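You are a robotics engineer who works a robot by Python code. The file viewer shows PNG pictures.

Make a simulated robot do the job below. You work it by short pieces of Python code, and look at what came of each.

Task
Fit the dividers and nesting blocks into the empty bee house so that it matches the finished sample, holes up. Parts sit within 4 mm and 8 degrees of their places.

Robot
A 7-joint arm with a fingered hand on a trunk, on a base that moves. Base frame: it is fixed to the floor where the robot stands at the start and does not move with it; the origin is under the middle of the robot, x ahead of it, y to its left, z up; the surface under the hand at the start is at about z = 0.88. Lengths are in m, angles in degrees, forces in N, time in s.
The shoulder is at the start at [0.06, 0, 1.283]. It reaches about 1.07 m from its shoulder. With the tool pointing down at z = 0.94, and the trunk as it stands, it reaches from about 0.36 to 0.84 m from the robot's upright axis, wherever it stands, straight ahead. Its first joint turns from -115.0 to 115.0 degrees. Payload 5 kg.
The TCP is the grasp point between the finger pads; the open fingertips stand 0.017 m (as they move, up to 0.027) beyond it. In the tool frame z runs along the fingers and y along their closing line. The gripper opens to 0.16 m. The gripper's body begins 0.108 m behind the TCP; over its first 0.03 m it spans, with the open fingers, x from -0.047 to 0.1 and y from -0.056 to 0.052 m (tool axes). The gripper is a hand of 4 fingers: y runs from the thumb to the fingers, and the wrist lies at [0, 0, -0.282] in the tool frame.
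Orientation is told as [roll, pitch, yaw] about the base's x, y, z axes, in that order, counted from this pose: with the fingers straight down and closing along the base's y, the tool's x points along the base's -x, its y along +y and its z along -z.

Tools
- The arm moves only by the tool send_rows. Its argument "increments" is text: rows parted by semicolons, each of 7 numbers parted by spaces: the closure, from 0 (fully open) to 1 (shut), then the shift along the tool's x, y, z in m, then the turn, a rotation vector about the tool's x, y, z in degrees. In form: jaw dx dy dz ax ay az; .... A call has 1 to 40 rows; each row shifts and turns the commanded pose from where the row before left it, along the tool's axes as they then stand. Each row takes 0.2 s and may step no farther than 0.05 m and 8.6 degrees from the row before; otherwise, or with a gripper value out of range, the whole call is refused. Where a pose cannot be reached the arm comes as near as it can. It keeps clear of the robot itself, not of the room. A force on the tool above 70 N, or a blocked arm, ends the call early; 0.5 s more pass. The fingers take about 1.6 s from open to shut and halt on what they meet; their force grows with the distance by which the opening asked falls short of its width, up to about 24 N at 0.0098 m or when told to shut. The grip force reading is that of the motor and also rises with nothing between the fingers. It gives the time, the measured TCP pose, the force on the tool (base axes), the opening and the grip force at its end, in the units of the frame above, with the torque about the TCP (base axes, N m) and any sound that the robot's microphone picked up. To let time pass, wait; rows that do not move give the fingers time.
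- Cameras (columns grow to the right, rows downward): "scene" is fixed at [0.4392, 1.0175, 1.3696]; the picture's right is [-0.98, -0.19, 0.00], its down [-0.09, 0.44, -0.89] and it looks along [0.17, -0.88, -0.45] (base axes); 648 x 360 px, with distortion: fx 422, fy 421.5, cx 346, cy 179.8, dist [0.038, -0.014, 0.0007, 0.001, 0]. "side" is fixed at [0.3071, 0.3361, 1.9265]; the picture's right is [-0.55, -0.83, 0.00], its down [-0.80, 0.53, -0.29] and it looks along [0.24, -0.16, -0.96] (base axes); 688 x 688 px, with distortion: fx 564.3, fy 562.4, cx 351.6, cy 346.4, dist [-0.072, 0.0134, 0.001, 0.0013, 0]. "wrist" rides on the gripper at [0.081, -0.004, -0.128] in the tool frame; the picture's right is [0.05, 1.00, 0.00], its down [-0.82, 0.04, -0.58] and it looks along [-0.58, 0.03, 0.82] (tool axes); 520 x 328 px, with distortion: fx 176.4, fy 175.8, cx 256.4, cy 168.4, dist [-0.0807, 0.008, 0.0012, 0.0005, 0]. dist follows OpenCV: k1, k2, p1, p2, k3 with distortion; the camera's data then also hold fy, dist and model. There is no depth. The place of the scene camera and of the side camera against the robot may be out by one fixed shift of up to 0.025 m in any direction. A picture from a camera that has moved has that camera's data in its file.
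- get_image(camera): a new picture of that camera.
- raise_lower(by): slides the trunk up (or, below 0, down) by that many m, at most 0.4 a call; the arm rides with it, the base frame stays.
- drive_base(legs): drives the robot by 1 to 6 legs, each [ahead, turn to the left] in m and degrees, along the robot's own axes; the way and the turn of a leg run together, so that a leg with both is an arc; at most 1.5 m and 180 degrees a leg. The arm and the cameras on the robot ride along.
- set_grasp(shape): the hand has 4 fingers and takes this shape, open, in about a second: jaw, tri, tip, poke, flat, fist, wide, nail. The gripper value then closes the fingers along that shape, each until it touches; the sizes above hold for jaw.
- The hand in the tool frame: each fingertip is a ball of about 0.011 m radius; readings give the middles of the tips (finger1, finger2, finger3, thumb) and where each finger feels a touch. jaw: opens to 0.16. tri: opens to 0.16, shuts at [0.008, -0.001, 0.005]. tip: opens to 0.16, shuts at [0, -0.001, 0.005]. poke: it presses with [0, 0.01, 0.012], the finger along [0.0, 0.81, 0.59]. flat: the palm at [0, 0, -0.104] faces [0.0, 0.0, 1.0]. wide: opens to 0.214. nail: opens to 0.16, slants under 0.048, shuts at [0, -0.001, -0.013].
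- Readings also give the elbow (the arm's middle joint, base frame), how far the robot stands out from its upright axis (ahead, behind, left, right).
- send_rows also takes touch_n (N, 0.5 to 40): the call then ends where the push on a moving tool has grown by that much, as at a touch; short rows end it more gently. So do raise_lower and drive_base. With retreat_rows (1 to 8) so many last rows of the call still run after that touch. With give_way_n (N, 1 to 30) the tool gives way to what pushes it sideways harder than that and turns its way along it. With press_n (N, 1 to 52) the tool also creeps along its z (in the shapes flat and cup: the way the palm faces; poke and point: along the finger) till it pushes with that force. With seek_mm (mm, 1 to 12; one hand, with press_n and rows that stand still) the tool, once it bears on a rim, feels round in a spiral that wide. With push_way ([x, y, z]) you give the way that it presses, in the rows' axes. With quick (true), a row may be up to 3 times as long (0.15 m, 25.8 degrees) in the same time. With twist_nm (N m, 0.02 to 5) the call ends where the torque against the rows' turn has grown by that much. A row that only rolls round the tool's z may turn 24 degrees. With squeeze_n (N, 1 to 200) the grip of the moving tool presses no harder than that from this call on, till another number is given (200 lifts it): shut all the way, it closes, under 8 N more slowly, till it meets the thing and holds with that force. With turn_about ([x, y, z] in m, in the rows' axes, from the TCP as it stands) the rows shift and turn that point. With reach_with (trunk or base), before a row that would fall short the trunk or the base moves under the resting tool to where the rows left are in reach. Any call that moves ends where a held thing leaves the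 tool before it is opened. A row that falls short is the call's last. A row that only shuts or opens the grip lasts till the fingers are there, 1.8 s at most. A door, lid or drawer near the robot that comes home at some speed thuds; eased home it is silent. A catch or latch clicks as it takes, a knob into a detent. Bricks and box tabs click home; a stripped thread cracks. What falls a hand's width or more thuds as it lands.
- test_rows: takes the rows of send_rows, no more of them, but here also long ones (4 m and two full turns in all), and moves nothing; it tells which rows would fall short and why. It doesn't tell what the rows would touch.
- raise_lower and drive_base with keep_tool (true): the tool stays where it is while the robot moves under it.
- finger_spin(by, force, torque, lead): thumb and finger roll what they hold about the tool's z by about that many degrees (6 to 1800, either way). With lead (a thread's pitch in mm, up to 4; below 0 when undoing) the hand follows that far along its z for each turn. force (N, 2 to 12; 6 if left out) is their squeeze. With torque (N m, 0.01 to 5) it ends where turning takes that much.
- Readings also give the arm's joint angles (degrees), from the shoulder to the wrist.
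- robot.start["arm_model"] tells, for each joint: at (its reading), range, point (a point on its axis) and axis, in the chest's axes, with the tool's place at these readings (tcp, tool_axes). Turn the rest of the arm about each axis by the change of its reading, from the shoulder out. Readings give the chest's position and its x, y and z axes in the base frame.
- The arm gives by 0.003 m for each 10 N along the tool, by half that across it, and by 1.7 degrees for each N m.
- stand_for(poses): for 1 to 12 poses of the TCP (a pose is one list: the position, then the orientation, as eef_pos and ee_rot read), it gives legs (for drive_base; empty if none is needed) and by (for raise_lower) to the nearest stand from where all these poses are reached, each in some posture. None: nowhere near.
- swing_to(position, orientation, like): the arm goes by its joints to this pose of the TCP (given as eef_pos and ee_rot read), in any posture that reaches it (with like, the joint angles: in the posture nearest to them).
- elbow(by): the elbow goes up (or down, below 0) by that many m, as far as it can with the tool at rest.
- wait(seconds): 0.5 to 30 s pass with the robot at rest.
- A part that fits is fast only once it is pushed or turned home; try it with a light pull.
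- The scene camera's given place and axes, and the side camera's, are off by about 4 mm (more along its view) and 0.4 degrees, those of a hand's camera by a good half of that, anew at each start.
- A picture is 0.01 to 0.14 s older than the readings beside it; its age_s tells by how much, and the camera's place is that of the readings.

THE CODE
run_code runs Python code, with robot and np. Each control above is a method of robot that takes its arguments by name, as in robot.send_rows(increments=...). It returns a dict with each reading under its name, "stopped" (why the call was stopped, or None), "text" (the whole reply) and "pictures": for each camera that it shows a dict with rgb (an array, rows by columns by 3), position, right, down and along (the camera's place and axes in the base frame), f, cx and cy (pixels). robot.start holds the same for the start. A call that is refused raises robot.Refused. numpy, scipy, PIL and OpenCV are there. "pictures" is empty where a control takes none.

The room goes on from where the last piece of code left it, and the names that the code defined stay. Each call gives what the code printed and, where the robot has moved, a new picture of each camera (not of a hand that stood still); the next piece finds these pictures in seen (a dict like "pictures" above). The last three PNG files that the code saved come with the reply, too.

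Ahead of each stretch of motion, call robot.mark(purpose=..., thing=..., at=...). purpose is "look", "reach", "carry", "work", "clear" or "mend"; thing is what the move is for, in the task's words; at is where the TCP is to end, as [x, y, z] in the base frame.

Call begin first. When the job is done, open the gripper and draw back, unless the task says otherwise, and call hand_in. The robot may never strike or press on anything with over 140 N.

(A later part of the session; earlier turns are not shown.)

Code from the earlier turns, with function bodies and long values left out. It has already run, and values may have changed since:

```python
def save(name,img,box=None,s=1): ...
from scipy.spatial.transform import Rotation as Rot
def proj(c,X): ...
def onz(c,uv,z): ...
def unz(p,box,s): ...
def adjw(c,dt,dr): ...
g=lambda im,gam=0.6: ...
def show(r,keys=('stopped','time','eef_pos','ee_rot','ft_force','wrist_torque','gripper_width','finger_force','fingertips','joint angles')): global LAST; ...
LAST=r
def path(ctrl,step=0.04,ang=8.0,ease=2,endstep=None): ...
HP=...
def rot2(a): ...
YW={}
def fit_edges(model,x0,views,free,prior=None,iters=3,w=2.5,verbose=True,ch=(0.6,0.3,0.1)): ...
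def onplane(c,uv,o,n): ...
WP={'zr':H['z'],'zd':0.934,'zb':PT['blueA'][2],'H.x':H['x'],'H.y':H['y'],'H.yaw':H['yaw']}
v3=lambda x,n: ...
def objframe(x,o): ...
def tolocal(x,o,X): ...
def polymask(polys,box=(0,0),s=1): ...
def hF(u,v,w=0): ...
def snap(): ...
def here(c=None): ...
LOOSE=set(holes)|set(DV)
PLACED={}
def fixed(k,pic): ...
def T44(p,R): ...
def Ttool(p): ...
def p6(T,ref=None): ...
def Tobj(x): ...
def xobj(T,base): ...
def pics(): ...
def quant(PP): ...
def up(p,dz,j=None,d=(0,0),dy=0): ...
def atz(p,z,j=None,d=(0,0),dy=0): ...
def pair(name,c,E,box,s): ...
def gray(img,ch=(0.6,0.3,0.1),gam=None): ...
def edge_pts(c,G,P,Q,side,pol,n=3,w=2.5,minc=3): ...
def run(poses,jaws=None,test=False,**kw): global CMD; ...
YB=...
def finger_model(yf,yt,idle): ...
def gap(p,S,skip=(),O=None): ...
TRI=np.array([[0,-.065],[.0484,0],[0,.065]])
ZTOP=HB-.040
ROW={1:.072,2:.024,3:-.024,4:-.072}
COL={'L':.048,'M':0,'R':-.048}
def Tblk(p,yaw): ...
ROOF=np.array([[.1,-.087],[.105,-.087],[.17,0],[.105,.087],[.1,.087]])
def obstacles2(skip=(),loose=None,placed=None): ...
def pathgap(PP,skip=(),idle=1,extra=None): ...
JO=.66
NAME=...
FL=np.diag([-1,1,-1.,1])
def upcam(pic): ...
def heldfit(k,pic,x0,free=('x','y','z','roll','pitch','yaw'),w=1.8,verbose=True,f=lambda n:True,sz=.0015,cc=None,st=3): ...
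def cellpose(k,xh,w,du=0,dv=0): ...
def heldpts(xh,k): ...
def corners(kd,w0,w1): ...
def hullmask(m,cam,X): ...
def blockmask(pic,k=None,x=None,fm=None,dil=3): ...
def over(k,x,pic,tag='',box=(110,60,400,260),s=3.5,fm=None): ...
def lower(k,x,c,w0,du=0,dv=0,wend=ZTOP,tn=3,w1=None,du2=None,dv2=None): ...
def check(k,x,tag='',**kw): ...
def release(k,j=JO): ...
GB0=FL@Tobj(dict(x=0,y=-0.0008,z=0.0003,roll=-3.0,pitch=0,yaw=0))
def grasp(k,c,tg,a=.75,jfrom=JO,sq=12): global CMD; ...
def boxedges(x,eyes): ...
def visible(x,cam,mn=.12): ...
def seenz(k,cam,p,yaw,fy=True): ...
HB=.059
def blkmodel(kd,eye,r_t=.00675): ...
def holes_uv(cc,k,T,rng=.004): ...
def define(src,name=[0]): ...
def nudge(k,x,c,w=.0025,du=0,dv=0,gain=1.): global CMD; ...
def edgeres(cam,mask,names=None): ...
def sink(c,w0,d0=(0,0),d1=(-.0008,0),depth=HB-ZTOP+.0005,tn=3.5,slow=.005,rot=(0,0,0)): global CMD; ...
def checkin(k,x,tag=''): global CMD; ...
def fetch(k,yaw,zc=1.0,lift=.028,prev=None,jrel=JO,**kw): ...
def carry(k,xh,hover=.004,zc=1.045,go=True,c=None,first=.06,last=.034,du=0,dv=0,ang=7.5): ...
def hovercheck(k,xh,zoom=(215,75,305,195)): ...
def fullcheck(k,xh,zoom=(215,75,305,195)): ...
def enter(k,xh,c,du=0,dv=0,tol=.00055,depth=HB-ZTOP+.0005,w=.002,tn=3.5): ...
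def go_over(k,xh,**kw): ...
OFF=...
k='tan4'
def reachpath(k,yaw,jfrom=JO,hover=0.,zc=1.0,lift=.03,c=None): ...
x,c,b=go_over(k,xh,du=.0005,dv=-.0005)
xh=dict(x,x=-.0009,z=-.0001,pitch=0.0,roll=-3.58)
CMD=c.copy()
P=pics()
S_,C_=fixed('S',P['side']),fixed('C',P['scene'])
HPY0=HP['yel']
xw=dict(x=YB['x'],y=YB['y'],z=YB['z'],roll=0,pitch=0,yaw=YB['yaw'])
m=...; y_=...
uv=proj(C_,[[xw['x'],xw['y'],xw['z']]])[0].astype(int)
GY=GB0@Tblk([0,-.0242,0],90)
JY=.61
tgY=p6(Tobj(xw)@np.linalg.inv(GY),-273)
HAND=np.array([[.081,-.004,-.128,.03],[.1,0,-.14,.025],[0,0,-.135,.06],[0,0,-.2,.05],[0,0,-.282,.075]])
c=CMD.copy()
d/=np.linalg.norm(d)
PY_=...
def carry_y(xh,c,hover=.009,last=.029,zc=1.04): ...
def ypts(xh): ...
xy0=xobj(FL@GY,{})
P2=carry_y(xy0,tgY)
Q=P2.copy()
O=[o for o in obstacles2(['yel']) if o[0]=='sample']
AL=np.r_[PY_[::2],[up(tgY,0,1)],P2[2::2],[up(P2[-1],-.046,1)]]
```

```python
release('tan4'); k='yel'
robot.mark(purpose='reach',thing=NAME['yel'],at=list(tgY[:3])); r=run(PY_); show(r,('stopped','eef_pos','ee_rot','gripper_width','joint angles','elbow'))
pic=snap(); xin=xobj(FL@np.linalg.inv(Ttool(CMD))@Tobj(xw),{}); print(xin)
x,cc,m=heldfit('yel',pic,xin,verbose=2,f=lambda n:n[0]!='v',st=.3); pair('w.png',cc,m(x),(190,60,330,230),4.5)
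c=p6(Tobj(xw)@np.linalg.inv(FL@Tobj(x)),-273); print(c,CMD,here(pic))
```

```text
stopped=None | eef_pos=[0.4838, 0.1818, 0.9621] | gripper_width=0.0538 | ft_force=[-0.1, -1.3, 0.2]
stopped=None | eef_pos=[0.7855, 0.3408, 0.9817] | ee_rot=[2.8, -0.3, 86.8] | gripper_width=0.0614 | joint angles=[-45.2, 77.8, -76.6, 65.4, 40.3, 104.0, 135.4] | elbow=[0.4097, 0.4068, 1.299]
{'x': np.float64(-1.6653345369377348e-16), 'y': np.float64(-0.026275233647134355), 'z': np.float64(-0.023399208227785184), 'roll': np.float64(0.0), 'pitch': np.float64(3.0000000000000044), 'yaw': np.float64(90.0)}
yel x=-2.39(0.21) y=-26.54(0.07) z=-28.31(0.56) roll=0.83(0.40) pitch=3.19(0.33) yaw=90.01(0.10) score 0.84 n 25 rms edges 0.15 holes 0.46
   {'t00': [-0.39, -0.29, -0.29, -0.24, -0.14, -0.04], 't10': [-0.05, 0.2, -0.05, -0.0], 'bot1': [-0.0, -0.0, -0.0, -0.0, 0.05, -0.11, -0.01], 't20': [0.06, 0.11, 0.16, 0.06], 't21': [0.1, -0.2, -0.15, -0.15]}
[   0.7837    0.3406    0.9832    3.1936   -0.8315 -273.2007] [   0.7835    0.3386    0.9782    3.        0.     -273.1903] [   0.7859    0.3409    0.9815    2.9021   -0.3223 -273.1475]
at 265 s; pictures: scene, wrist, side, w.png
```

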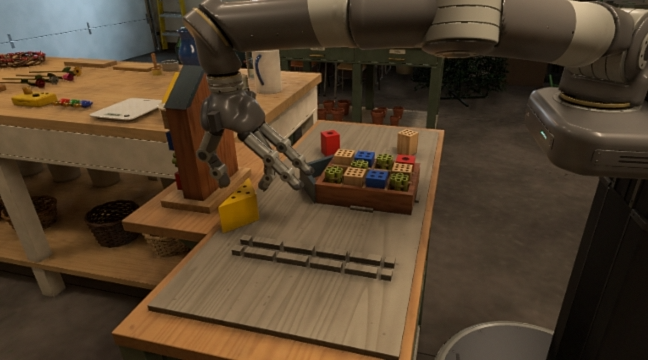

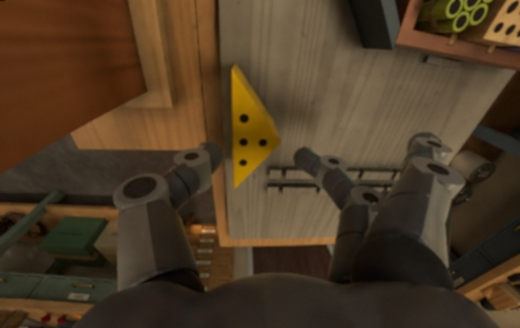

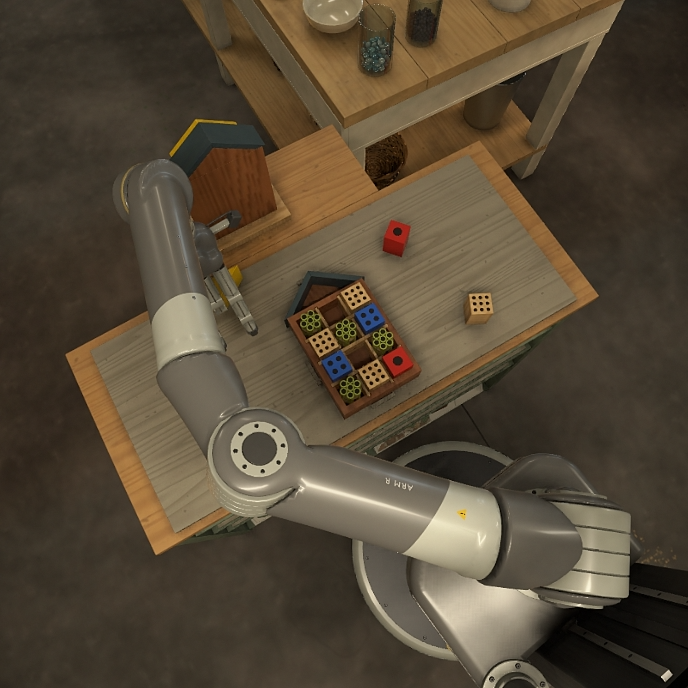

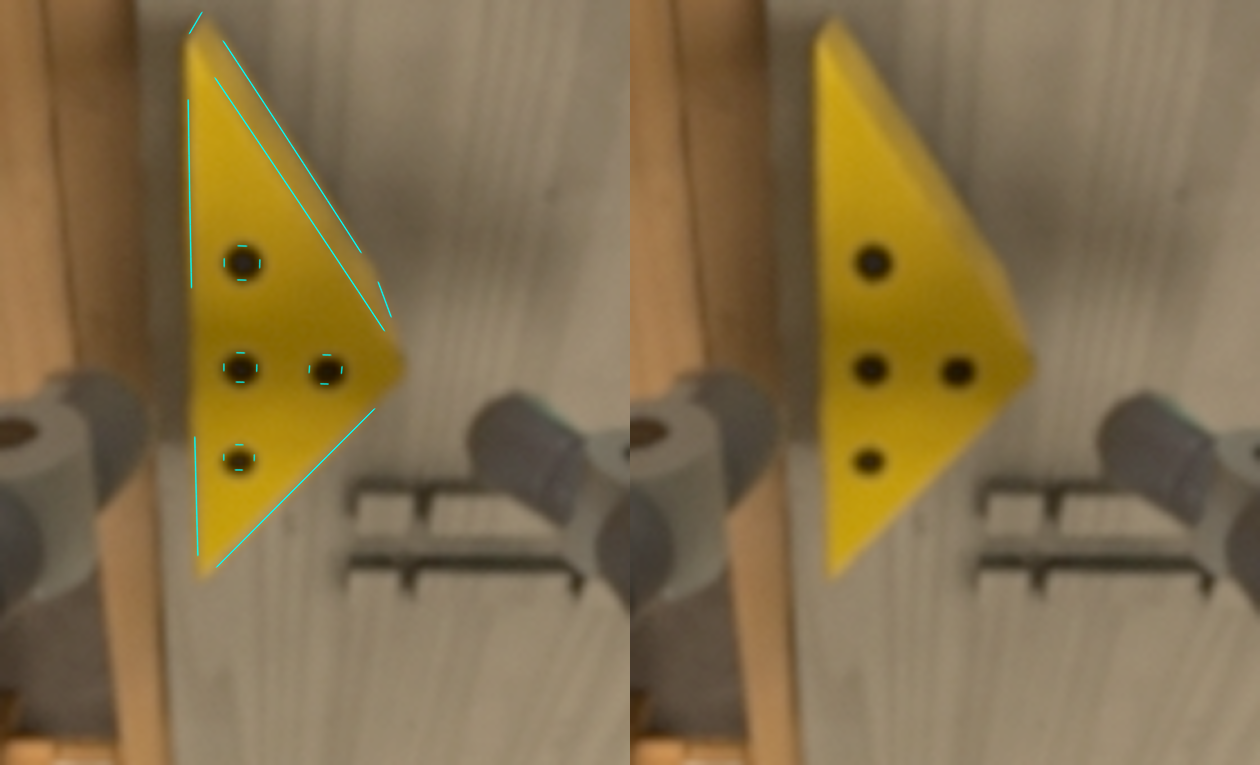

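```python
w=adjw(pic,v3(WP,'Mt'),v3(WP,'Mr')); mw=yelmodel('yel',w['position'])
y1=fit_edges(mw,dict(xw,x=xw['x']+.002,b=.065,h=.0484),[(w,lambda n:n[0] in 'tb')],['x','y','yaw','b','h'],verbose=2,ch='rgb')
U,T2,s=holes_uv(w,'yel',Tobj(y1)); X=np.array([onz(w,u,y1['z']+.0005) for u in U]).reshape(-1,3); HY=((X-Tobj(y1)[:3,3])@Tobj(y1)[:3,:3])[:,:2]; print((HY*1000).round(2))
P=pics(); S_,C_=fixed('S',P['side']),fixed('C',P['scene']); ms=yelmodel('yel',C_['position'])
y2=fit_edges(ms,dict(xw,b=.065,h=.0484),[(C_,lambda n:n[0] in 'tb')],['x','y','yaw','b','h'],verbose=1,ch='rgb')
```

```text
x=0.8106(0.0001) y=0.3360(0.0001) yaw=176.9492(0.1189) b=0.0637(0.0003) h=0.0478(0.0003) n 25 rms px 0.10
  view 0 {'t00': [-0.2, -0.05, -0.05, -0.0, 0.1, 0.19], 't10': [-0.06, 0.15, 0.0, 0.06], 'bot1': [-0.12, -0.06, -0.06, -0.01, 0.05, -0.05, 0.06], 't20': [-0.01, 0.09, 0.09, -0.01], 't21': [0.2, -0.2, -0.09, -0.14]}
[[ 10.15 -25.12]
 [ 10.35  -0.67]
 [ 10.56  23.19]
 [ 29.34  -0.83]]
x=0.8084(0.0003) y=0.3392(0.0003) yaw=176.9901(0.3077) b=0.0652(0.0008) h=0.0482(0.0006) n 27 rms px 0.25
at 265 s; pictures: none, as the robot has not moved
```

```python
HP['yel']=(np.array([[.0103,-.024],[.0103,0],[.0103,.024],[.0292,0]]),.0038)
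c0=np.r_[.7837,.3413,.9815,CMD[3:]]; CMD=c0.copy()
r=run(path([up(c0,0,JY),up(tgY,.016,JY),up(tgY,0,JY)],step=.015,ease=1),touch_n=None) if False else run(path([up(c0,0,JY),up(tgY,.016,JY),up(tgY,0,JY)],step=.015,ease=1))
show(r,('stopped','eef_pos','ee_rot','ft_force','gripper_width','touch'))
pic=snap(); YF=lambda n:n[0]!='v'
x,cc,m=heldfit('yel',pic,dict(xy0,b=.0645,h=.0481),verbose=2,f=YF,st=.3)
if abs(x['x'])<.0022 and x['z']>-.001:
    r=run(np.array([up(CMD,0,JY),up(CMD,0,1),up(CMD,0,1)]),squeeze_n=14); show(r,('stopped','eef_pos','ee_rot','ft_force','gripper_width','finger_force','touch'))
    pic=snap(); x,cc,m=heldfit('yel',pic,x,verbose=2,f=YF)
pair('w.png',cc,m(x),(190,60,330,230),4.5)
```

```text
stopped=None | eef_pos=[0.7856, 0.3378, 0.9523] | ee_rot=[2.8, -0.3, 86.8] | ft_force=[0.3, -0.2, 0.5] | gripper_width=0.0614 | touch=None
yel x=1.39(0.23) y=-24.55(0.06) z=2.46(0.48) roll=1.48(0.34) pitch=3.77(0.35) yaw=89.92(0.08) score 0.84 n 27 rms edges 0.18 holes 0.27
   {'t00': [-0.24, -0.15, -0.2, -0.1, -0.05, -0.15], 't10': [0.3, 0.25, 0.55, 0.01, -0.09, -0.04], 'bot1': [0.13, -0.07, 0.08, -0.02, -0.12, -0.12, 0.03], 't20': [0.09, 0.19, 0.04, -0.35], 't21': [-0.1, -0.1, -0.05, 0.0]}
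stopped=None | eef_pos=[0.7855, 0.3379, 0.952] | ee_rot=[2.8, -0.3, 86.8] | ft_force=[0.2, -0.9, -0.7] | gripper_width=0.0445 | finger_force=13.9 | touch=[None, [-0.0016, 0.0238, 0.0061], None, [0.0003, -0.0251, 0.0043]]
yel x=1.13(0.24) y=-24.70(0.07) z=3.54(0.50) roll=2.19(0.35) pitch=3.81(0.35) yaw=89.26(0.09) score 0.81 n 26 rms edges 0.21 holes 0.34
   {'t00': [-0.1, -0.15, -0.1, 0.0, 0.05, 0.01], 't10': [0.54, 0.64, -0.06, -0.05, -0.25], 'bot1': [-0.04, 0.11, -0.04, -0.14, -0.04, 0.01, 0.07], 't20': [0.05, 0.15, -0.1, -0.35], 't21': [-0.25, -0.1, -0.1, 0.06]}
at 268 s; pictures: scene, wrist, side, w.png
```

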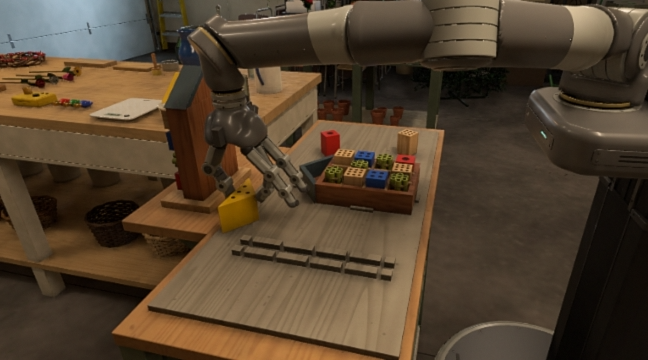

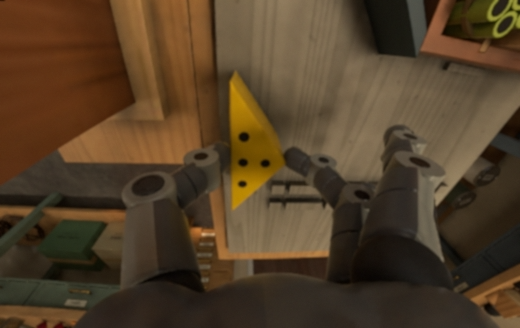

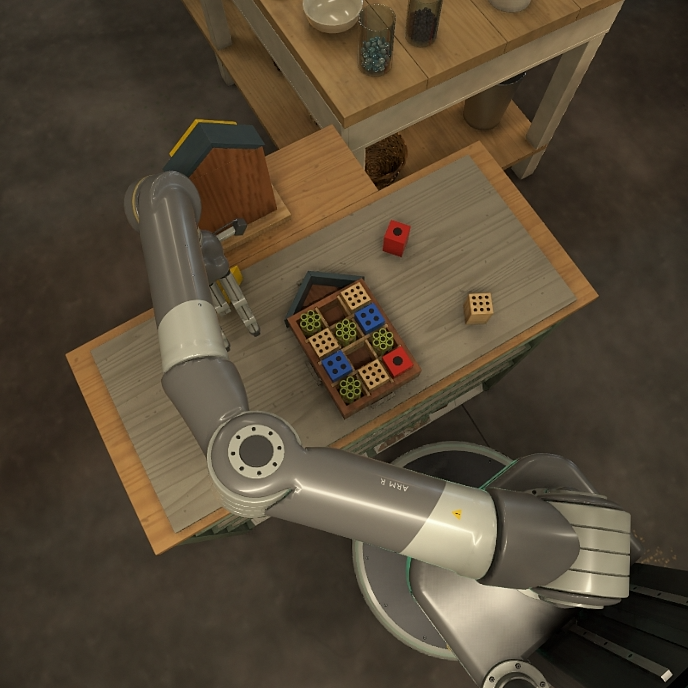

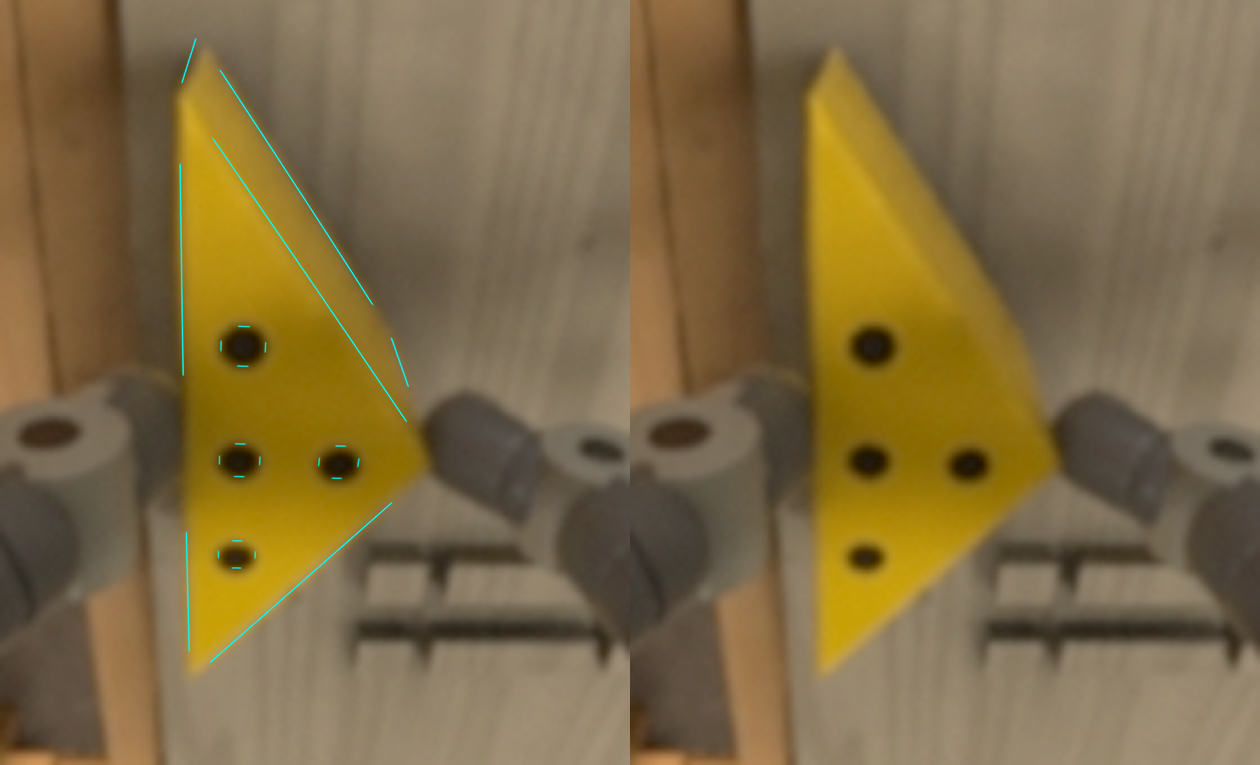

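```python
hp=here(pic); print(hp); Tt=Ttool(np.r_[hp[:2],.952,(hp[3]+2.8)/2,(hp[4]-.3)/2,hp[5]])
up_=xobj(FL@np.linalg.inv(Tt)@Tblk([.81,.337,.9535],176.2),{}); print(up_)
x1=dict(x,z=up_['z'],roll=up_['roll'],pitch=up_['pitch'],H=HB)
for fr in (['x','y','yaw','b','h'],['x','y','yaw','b','h','H'],['x','y','yaw','b','h','z']):
    y1=fit_edges(m,x1,[(cc,lambda n:n[0] in 'tb')],fr,verbose=2,ch='rgb',w=1.5)
    U,T2,s=holes_uv(cc,'yel',Tobj(y1)); T=Tobj(y1); X=np.array([onplane(cc,u,T[:3,3]+.0005*T[:3,2],T[:3,2]) for u in U]).reshape(-1,3); print((((X-T[:3,3])@T[:3,:3])[:,:2]*1000).round(2).tolist())
y1=fit_edges(m,x1,[(cc,lambda n:n[0] in 'tb')],['x','y','yaw','b','h'],verbose=0,ch='rgb',w=1.5)
pair('w.png',cc,m(y1),(220,62,295,215),7)
```

```text
[   0.7851    0.3353    0.9513    2.9356   -0.2991 -273.2673]
{'x': np.float64(0.003099343234838181), 'y': np.float64(-0.024664456820081337), 'z': np.float64(0.0027212278735772033), 'roll': np.float64(0.27287814052475734), 'pitch': np.float64(2.8704631714566404), 'yaw': np.float64(89.46668442792911)}
x=0.0006(0.0001) y=-0.0247(0.0001) yaw=89.3936(0.1010) b=0.0632(0.0003) h=0.0485(0.0002) n 27 rms px 0.27
  view 0 {'t00': [-0.05, -0.1, -0.05, 0.05, 0.15, -0.0], 't10': [-0.24, 0.11, 0.86, -0.35, -0.25, -0.25], 'bot1': [-0.2, -0.05, 0.15, 0.0, 0.25, 0.45, 0.65], 't20': [0.11, 0.26, -0.04, -0.25], 't21': [-0.15, -0.05, -0.0, 0.1]}
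[[10.02, -25.36], [10.1, -0.93], [10.46, 22.89], [29.32, -1.28]]
x=0.0006(0.0001) y=-0.0247(0.0001) yaw=89.3936(0.1010) b=0.0632(0.0003) h=0.0485(0.0002) H=0.0590(0.0000) n 27 rms px 0.27
  view 0 {'t00': [-0.05, -0.1, -0.05, 0.05, 0.15, -0.0], 't10': [-0.24, 0.11, 0.86, -0.35, -0.25, -0.25], 'bot1': [-0.2, -0.05, 0.15, 0.0, 0.25, 0.45, 0.65], 't20': [0.11, 0.26, -0.04, -0.25], 't21': [-0.15, -0.05, -0.0, 0.1]}
[[10.02, -25.36], [10.1, -0.93], [10.46, 22.89], [29.32, -1.28]]
x=-0.0036(0.0017) y=-0.0238(0.0004) yaw=89.3740(0.1002) b=0.0599(0.0014) h=0.0458(0.0011) z=0.0093(0.0027) n 27 rms px 0.27
  view 0 {'t00': [-0.1, -0.1, -0.04, 0.06, 0.16, 0.02], 't10': [-0.04, 0.31, 1.11, -0.15, -0.1, -0.11], 'bot1': [-0.34, -0.14, -0.04, -0.15, 0.1, 0.2, 0.4], 't20': [0.11, 0.26, -0.04, -0.24], 't21': [-0.14, -0.04, -0.04, 0.11]}
[[9.49, -23.92], [9.55, -0.73], [9.9, 21.82], [27.81, -1.07]]
at 268 s; pictures: w.png
```

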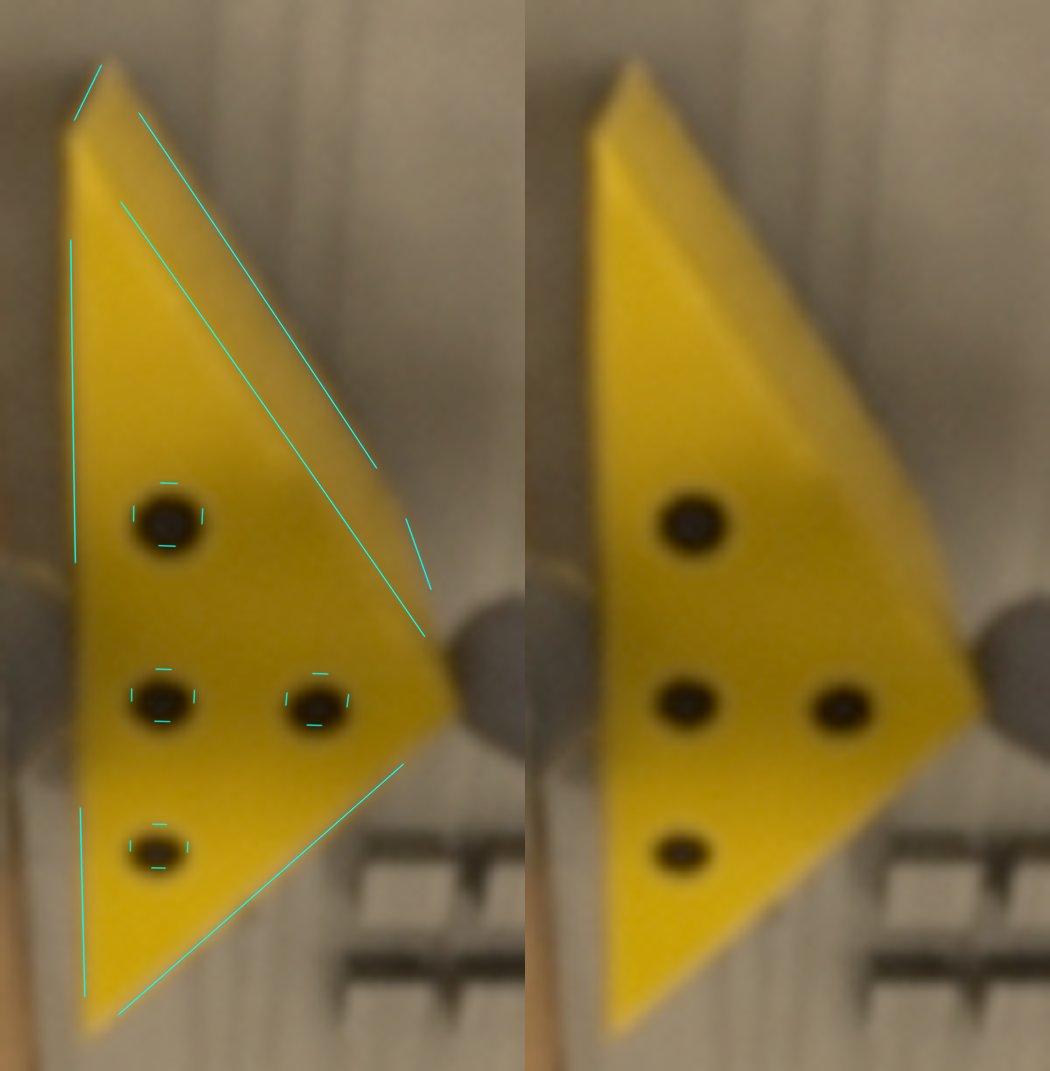

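```python
xr=dict(x=.0017,y=-.0247,z=.0027,roll=.3,pitch=2.87,yaw=89.3,b=.0635,h=.0483); T=Tobj(xr)
U,T2,s=holes_uv(cc,'yel',T); X=np.array([onplane(cc,u,T[:3,3]+.0005*T[:3,2],T[:3,2]) for u in U]).reshape(-1,3); HY=((X-T[:3,3])@T[:3,:3])[:,:2]; print((HY*1000).round(2).tolist())
m0=yelmodel('yel',cc['position']); G=gray(cc['rgb'],'rgb'); YOFF={}
for nm,(A,B,sd,pol,n) in m0(xr).items():
    if nm[0]=='h': continue
    o=[]
    for t,uv,nr,gq in edge_pts(cc,G,A,B,sd,pol,n,1.8):
        X=A+(B-A)*t; sc=(proj(cc,X+sd*.001)[0]-proj(cc,X)[0])@nr; o.append((t,float((uv-proj(cc,X)[0])@nr/sc),gq))
    o=np.array(o); print(nm,o[:,1].round(2),o[:,2].round(0)); YOFF[nm]=np.median(o[:,1])/1000
P=pics(); C_=fixed('C',P['scene']); ms=yelmodel('yel',C_['position']); y2=fit_edges(ms,dict(xw,b=.0645,h=.0483),[(C_,lambda n:n[0] in 'tbv' and n!='t21' and n!='t10')],['x','y','yaw','roll','pitch'],verbose=2,ch='rgb',w=1.5)
uv=proj(C_,[[xw['x'],xw['y'],xw['z']]])[0].astype(int); pair('c.png',C_,ms(y2),(uv[0]-25,uv[1]-25,uv[0]+35,uv[1]+45),9)
```

```text
[[10.01, -24.28], [10.06, 0.17], [10.38, 23.99], [29.28, -0.16]]
t00 [0.8  0.78 0.76 0.57 0.5  0.54] [53. 55. 57. 52. 49. 33.]
t10 [-0.58 -0.76 -0.3  -0.32 -0.28] [ 9.  5. 15. 20. 24.]
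bot1 [-0.5  -0.65 -0.85 -0.62 -0.81 -0.94 -1.06] [24. 29. 29. 29. 29. 33. 35.]
t20 [-0.21 -0.29 -0.08  0.16] [57. 49. 42. 29.]
t21 [ 0.14  0.05  0.05 -0.1 ] [43. 49. 52. 53.]
v1 [ 0.94  0.49 -1.    0.51] [19. 21. 21. 22.]
v2 [-0.23 -0.13  0.   -0.1 ] [48. 45. 39. 34.]
x=0.8082(0.0002) y=0.3383(0.0004) yaw=177.3395(0.5060) roll=-0.0101(0.4423) pitch=1.1111(0.3885) n 25 rms px 0.21
  view 0 {'t00': [0.01, 0.06, 0.06, 0.01, 0.01, -0.09], 'bot0': [-0.01, -0.01, -0.06, -0.06, 0.05, -0.0, -0.1], 't20': [-0.06, -0.36, 0.39, -0.46], 'v0': [0.35, -0.1, -0.15, -0.3], 'v1': [-0.49, -0.29, 0.06, -0.04]}
at 268 s; pictures: c.png
```

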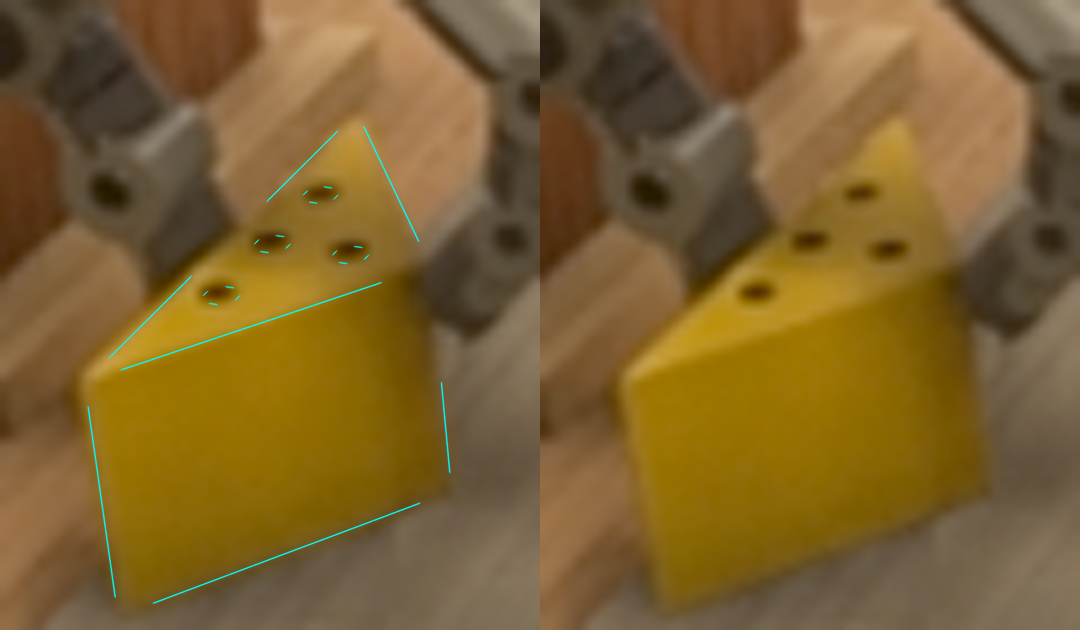

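```python
HP['yel']=(np.array([[.01005,-.02415],[.01015,0.0001],[.0103,.0241],[.0293,-.0001]]),.0038)
_ym=yelmodel
def yelmodel(kd,eye):
    m=_ym(kd,eye)
    def model(x):
        return {nm:((A+sd*YOFF.get(nm,0),B+sd*YOFF.get(nm,0),sd,pol,n)) for nm,(A,B,sd,pol,n) in m(x).items() if nm not in('t10','v1')}
    return model
x,cc,m=heldfit('yel',pic,xr,verbose=2,sz=.0007); xh=dict(xr)
LOOSE.discard('yel'); PP=carry_y(xh,CMD.copy()); Q=PP.copy(); Q[:,6]=.7; print(len(PP),pathgap(Q[2:-5],idle=0,extra=np.r_[ypts(xh),HAND])); t=run(PP,test=True)['text']; print(t[:40])
assert 'every row is in reach' in t
robot.mark(purpose='carry',thing=NAME['yel'],at=list(cellpose('yel',xh,ZTOP)[:3])); r=run(PP); show(r,('stopped','eef_pos','ee_rot','gripper_width','finger_force','touch','joint angles'))
pic=snap(); x,cc,m=heldfit('yel',pic,xh,verbose=2,sz=.0007); pair('w.png',cc,m(x),(190,50,330,230),4.5)
```

```text
yel x=1.69(0.16) y=-24.72(0.05) z=2.80(0.23) roll=0.34(0.18) pitch=2.91(0.16) yaw=89.22(0.09) score 0.79 n 25 rms edges 0.15 holes 0.07
   {'t00': [-0.1, -0.1, -0.05, 0.05, 0.15, 0.06], 'bot1': [-0.24, -0.09, 0.06, -0.19, -0.04, 0.11, 0.26], 't20': [0.16, 0.21, -0.09, -0.4], 't21': [-0.15, -0.05, -0.05, 0.1], 'v2': [0.21, 0.01, -0.09, 0.01]}
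32 (np.float64(21.4), 'gr1', 24.0)
31 every row is in reach
fingertips at the last pose, as now bent (base frame): [[0.799, 0.194, 1.012], [0.719, 0.167, 0.999], [0.794, 0.134, 1.012], [0.653, 0.17, 0.997]]
every row is in reach
fingertips at the 
stopped=stopped in row 20: the held thing left the tool; the commanded pose is now the measured one | eef_pos=[0.6967, 0.2258, 1.0403] | ee_rot=[2.7, 0.1, -148.6] | gripper_width=0.0142 | finger_force=0.1 | touch=None | joint angles=[-45.3, 44.3, -55.3, 97.1, 20.1, 69.2, 19.8]
yel x=0.88(0.26) y=-23.61(0.11) z=4.25(0.46) roll=2.58(0.23) pitch=1.04(0.28) yaw=88.17(0.16) score 0.29 n 15 rms edges 0.34 holes 10.62
   {'t00': [-0.15, 0.39, 0.04, -0.91, 0.54, -0.37], 'bot1': [-0.09, 0.26], 't20': [0.05, -0.25], 't21': [0.31, -0.04, -0.24], 'v2': [0.06, 0.08]}
at 273 s; pictures: scene, wrist, side, w.png
```

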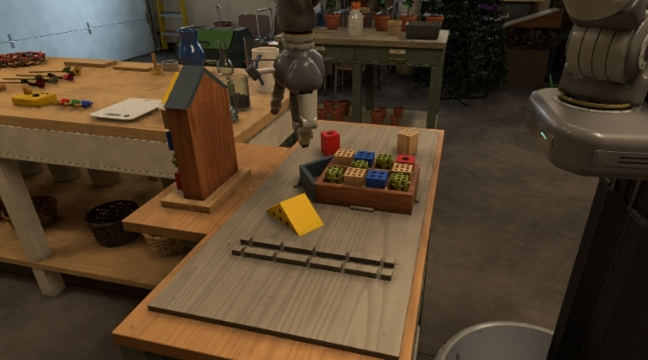

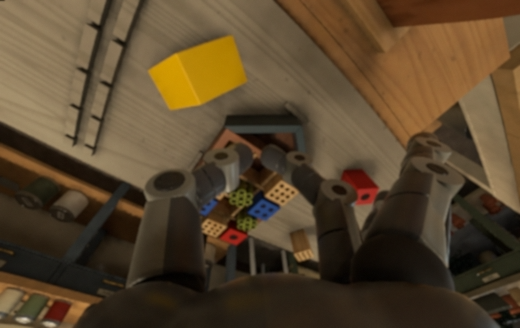

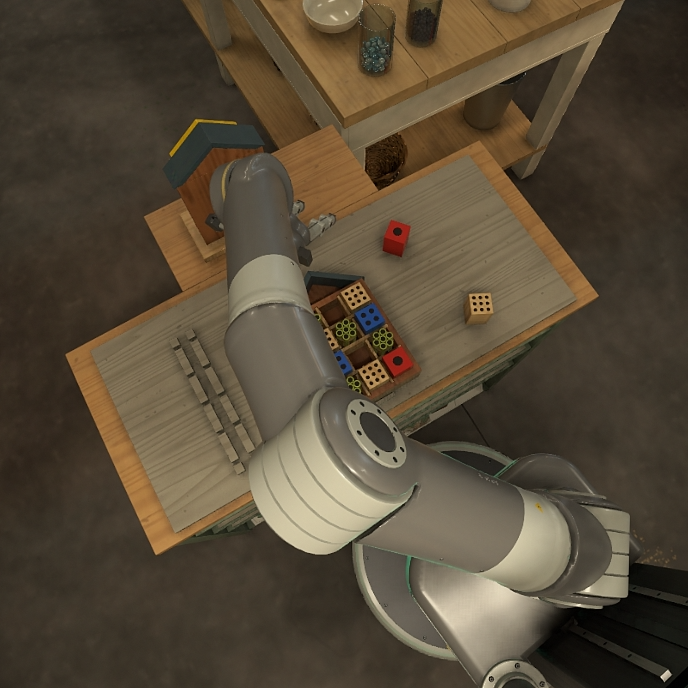

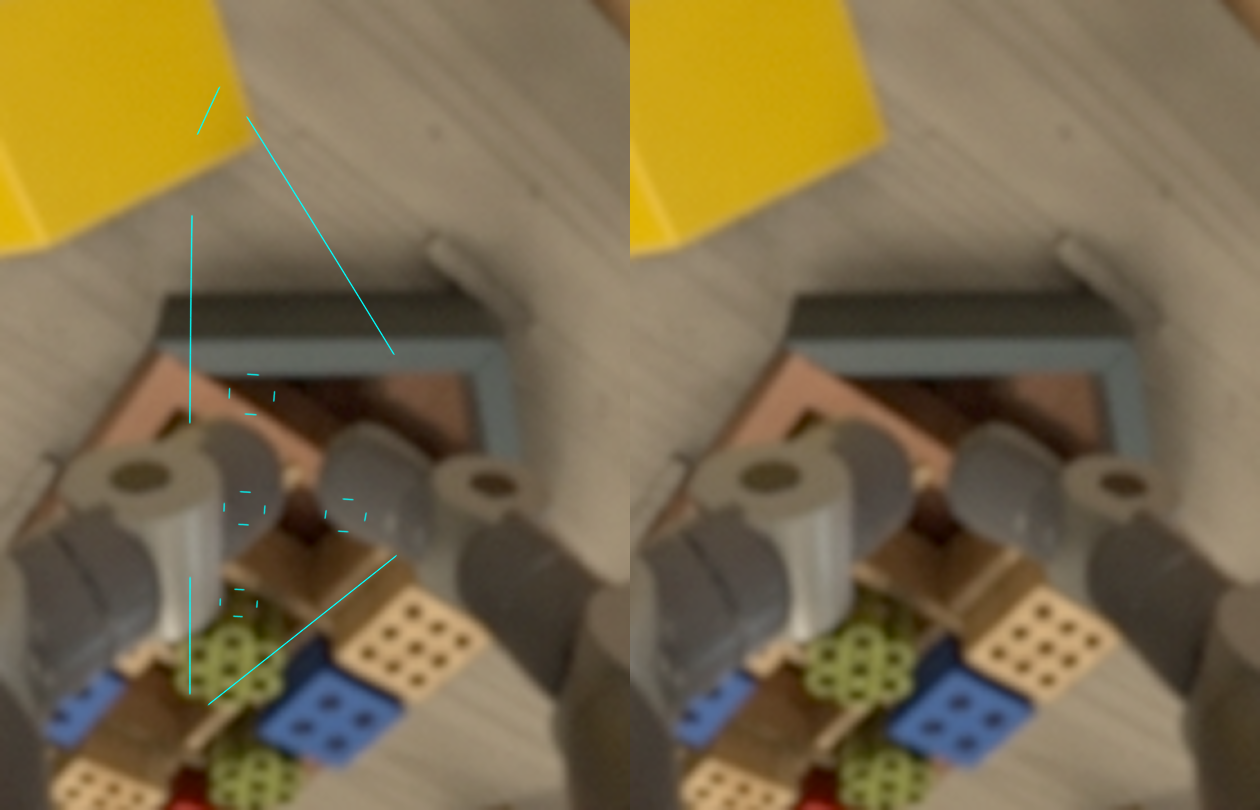

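```python
print(LAST['text'])
P=pics(); S_,C_=fixed('S',P['side']),fixed('C',P['scene']); W_=adjw(P['wrist'],v3(WP,'Mt'),v3(WP,'Mr'))
save('c.png',g(P['scene']['rgb'],.8),(240,135,430,260),7); save('w.png',g(P['wrist']['rgb'],.8),(110,10,400,270),4)
```

```text
time: 272.2
eef_pos: [0.6967, 0.2258, 1.0403]
ee_rot: [2.7, 0.1, -148.6]
ft_force: [0.3, -1.3, -0.1]
wrist_torque: [-0.01, 0.02, 0.0]
gripper_width: 0.0142
finger_force: 0.1
shape: tip
fingertips: [[0.0298, 0.1225, -0.0142], [0.0004, 0.0159, 0.0069], [-0.0303, 0.1236, -0.0141], [-0.0005, -0.0221, 0.0041]]
joint angles: [-45.3, 44.3, -55.3, 97.1, 20.1, 69.2, 19.8]
elbow: [0.3442, 0.3377, 1.4841]
joints allow a turn about the tool's z of: [220.0, -240.0]
trunk travel left (down, up): [-0.834, 0.156]
robot x, y, heading: [0.0679, 0.1431, 2.7]
stands out: [0.733, 0.302, 0.345, 0.345]
chest position: [0.0682, 0.1459, 1.2224]
chest axes: [[0.9989, 0.046, 0.0], [-0.046, 0.9989, 0.0], [0.0, 0.0, 1.0]]
stopped in row 20: the held thing left the tool; the commanded pose is now the measured one
at 273 s; pictures: c.png, w.png
```

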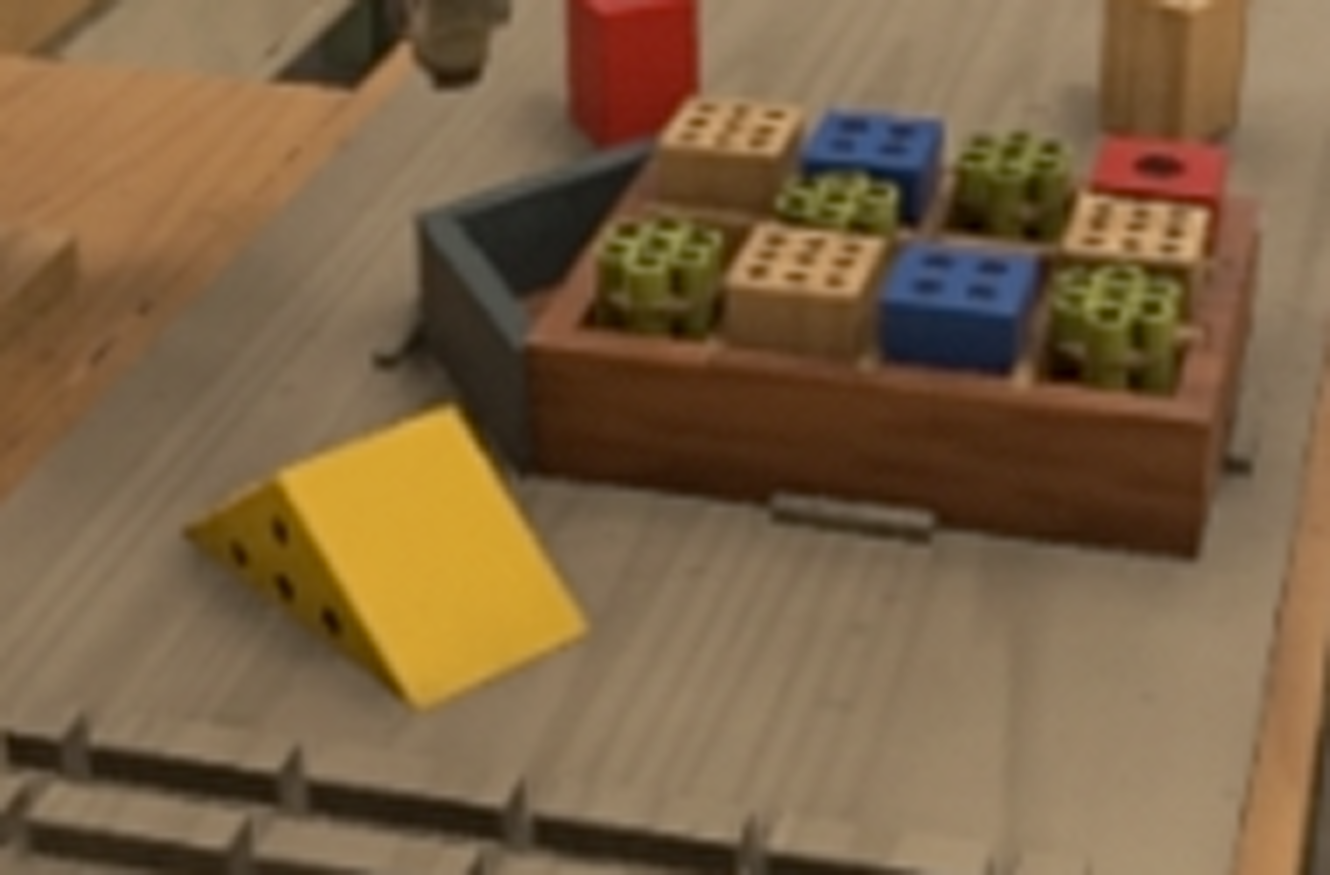

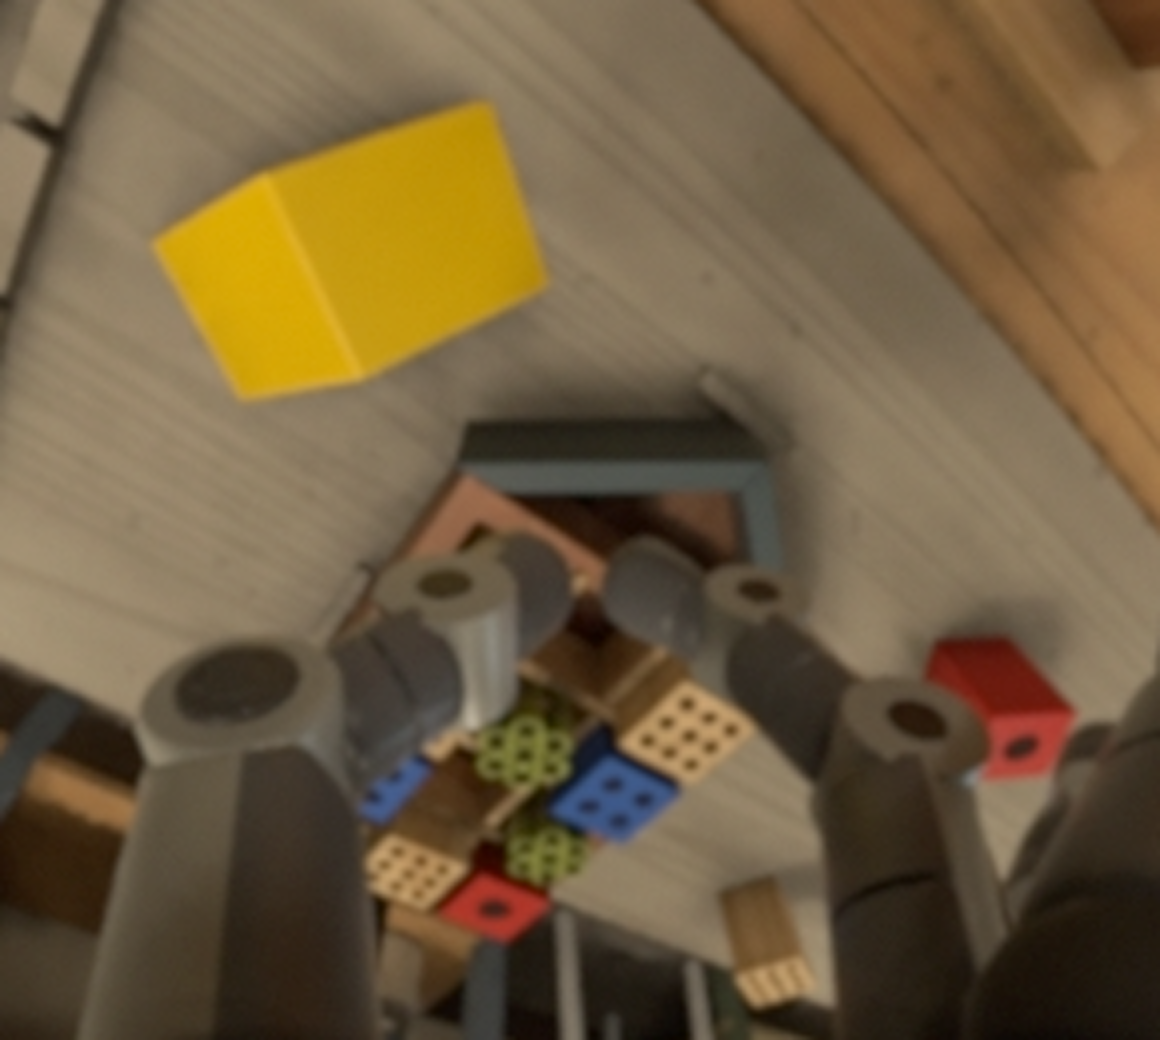

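```python
ZB=.8943
A=onz(C_,unz((418,712),(240,135),7),ZB).ravel(); B=onz(C_,unz((183,532),(240,135),7),ZB).ravel(); D=onz(C_,unz((590,632),(240,135),7),ZB).ravel(); print(A,B,D,np.linalg.norm(A-B),np.linalg.norm(A-D))
def Tlie(x):
    """object frame (origin: middle of the long edge of the holes face; x to the tip, z out of the holes face) of the triangle lying on its long side; a: heading of the holes face"""
    n=np.r_[rot2(x['a'])@[1,0],0]; up=np.array([0,0,1.]); R=np.c_[up,np.cross(n,up),n]
    R=Rot.from_rotvec(np.radians(x.get('phi',0))*np.cross(n,up)).as_matrix()@R
    return T44(np.array([x['x'],x['y'],x['z']])+HB*R[:,2],R)    # x,y,z: middle of the lower edge of the plain face
def prism(T,eye,b=.065,h=.0484):
    R=T[:3,:3]; F=lambda p,w=0: T[:3,3]+R@np.r_[p,w]; e=R.T@(eye-T[:3,3]); V=np.array([[0,-b],[h,0],[0,b]]); E={}; vis=[]; cen=V.mean(0)
    top,bot=e[2]>.01,e[2]<-HB-.01
    for i in range(3):
        A,B=V[i],V[(i+1)%3]; t=(B-A)/np.linalg.norm(B-A); n=np.array([t[1],-t[0]]); vis.append(n@(e[:2]-A)>.01)
        if top or vis[i]: E[f't{i}']=(F(A+(B-A)*.12),F(A+(B-A)*.88),-R@np.r_[n,.5],0,5)
        if bot or vis[i]: E[f'b{i}']=(F(A+(B-A)*.12,-HB),F(A+(B-A)*.88,-HB),-R@np.r_[n,-.5],0,5)
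    for i in range(3):
        if vis[i] or vis[i-1]: d=(cen-V[i])/np.linalg.norm(cen-V[i]); E[f'v{i}']=(F(V[i]+d*(.0022 if i!=1 else .0004),-.006),F(V[i]+d*(.0022 if i!=1 else .0004),-HB+.006),R@np.r_[d,0],0,4)
    return E
nn=(A-D)[:2]; xl=dict(x=((A+B)/2-(A-D))[0],y=((A+B)/2-(A-D))[1],z=ZB,a=np.degrees(np.arctan2(nn[1],nn[0])),phi=0); print(xl)
cam,mk=viewfit2(None,P['wrist'],None,fm=polymask([[(80,1040),(140,700),(330,630),(380,570),(520,530),(680,540),(800,580),(830,680),(1160,680),(1160,1040),(800,1040),(800,790),(700,680),(580,640),(500,730),(370,790),(390,1040)]],(110,10),4)|(np.arange(328)[:,None]>268))
def liefit(xl,cams,free=('x','y','a'),w=2.5,f=lambda n:True,verbose=1):
    keys=[set(prism(Tlie(xl),c['position'])) for c in cams]; T0=Tlie(xl); eyes=[np.linalg.inv(T0)@np.r_[c['position'],1] for c in cams]
    def model(x):
        T=Tlie(x); return {f'{i}{n}':e for i,ey in enumerate(eyes) for n,e in prism(T,(T@ey)[:3]).items()}
    return fit_edges(model,xl,[(c,(lambda n,i=i:n[0]==str(i) and f(n))) for i,c in enumerate(cams)],list(free),w=w,verbose=verbose,ch='rgb')
xl=liefit(xl,[C_],w=3); xl=liefit(xl,[C_,cam],free=('x','y','z','a'),verbose=2); xw_=liefit(xl,[cam])
pair('c.png',C_,prism(Tlie(xl),C_['position']),(255,180,335,245),8); pair('w.png',cam,prism(Tlie(xl),cam['position']),(135,20,260,125),5)
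T=Tlie(xl); print([tolocal(WP,'H',(T@np.r_[p,w,1])[:3]).round(3).tolist() for p in TRI for w in(0,-HB)])
```

```text
[0.6608 0.385  0.8943] [0.7584 0.307  0.8943] [0.624  0.3374 0.8943] 0.12491208728500228 0.0602091724367901
{'x': np.float64(0.6727910312884922), 'y': np.float64(0.29840760354310564), 'z': 0.8943, 'a': np.float64(52.267106737834176), 'phi': 0}
None dt [-1.6 -1.5  0.3] dr [-0.01  0.02  0.02] n 7 rms 0.33 {'blueA': [-0.4, -0.6], 'red2': [-0.4, -0.1]}
x=0.6742(0.0004) y=0.2995(0.0003) a=50.9414(0.5270) n 28 rms px 0.44
x=0.6759(0.0001) y=0.2960(0.0001) z=0.8927(0.0002) a=52.0054(0.1804) n 59 rms px 0.62
  view 0 {'0t0': [-0.81, -0.87, -0.82, -0.78, -0.78], '0b0': [0.39, 0.39, 0.48, 0.48, 0.52], '0t1': [0.15, 0.31, 0.06, -0.89, -0.99], '0t2': [0.32, 0.06, 0.2, 0.19], '0v0': [0.57, 0.46, 0.46, 0.36], '0v1': [0.04, 0.04, -0.01, 0.05]}
  view 1 {'1t0': [0.01, 0.17, 0.13, 0.19, 0.3], '1b0': [0.79, 0.9, 1.05, 1.05, 1.15], '1t1': [0.1, 0.26, 0.31, 0.27, 0.33], '1b1': [1.28, 1.22, 1.12, 1.06, 0.9], '1v0': [0.86, 0.79, 0.72, 0.7], '1v1': [-0.43, -0.56, -0.59, -0.57], '1v2': [0.04, 0.06, 0.03, 0.06]}
x=0.6760(0.0002) y=0.2959(0.0001) a=52.0899(0.2173) n 32 rms px 0.68
[[0.095, 0.212, -0.046], [0.061, 0.163, -0.046], [0.148, 0.175, 0.002], [0.114, 0.126, 0.002], [0.201, 0.138, -0.046], [0.167, 0.089, -0.046]]
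at 273 s; pictures: c.png, w.png
```

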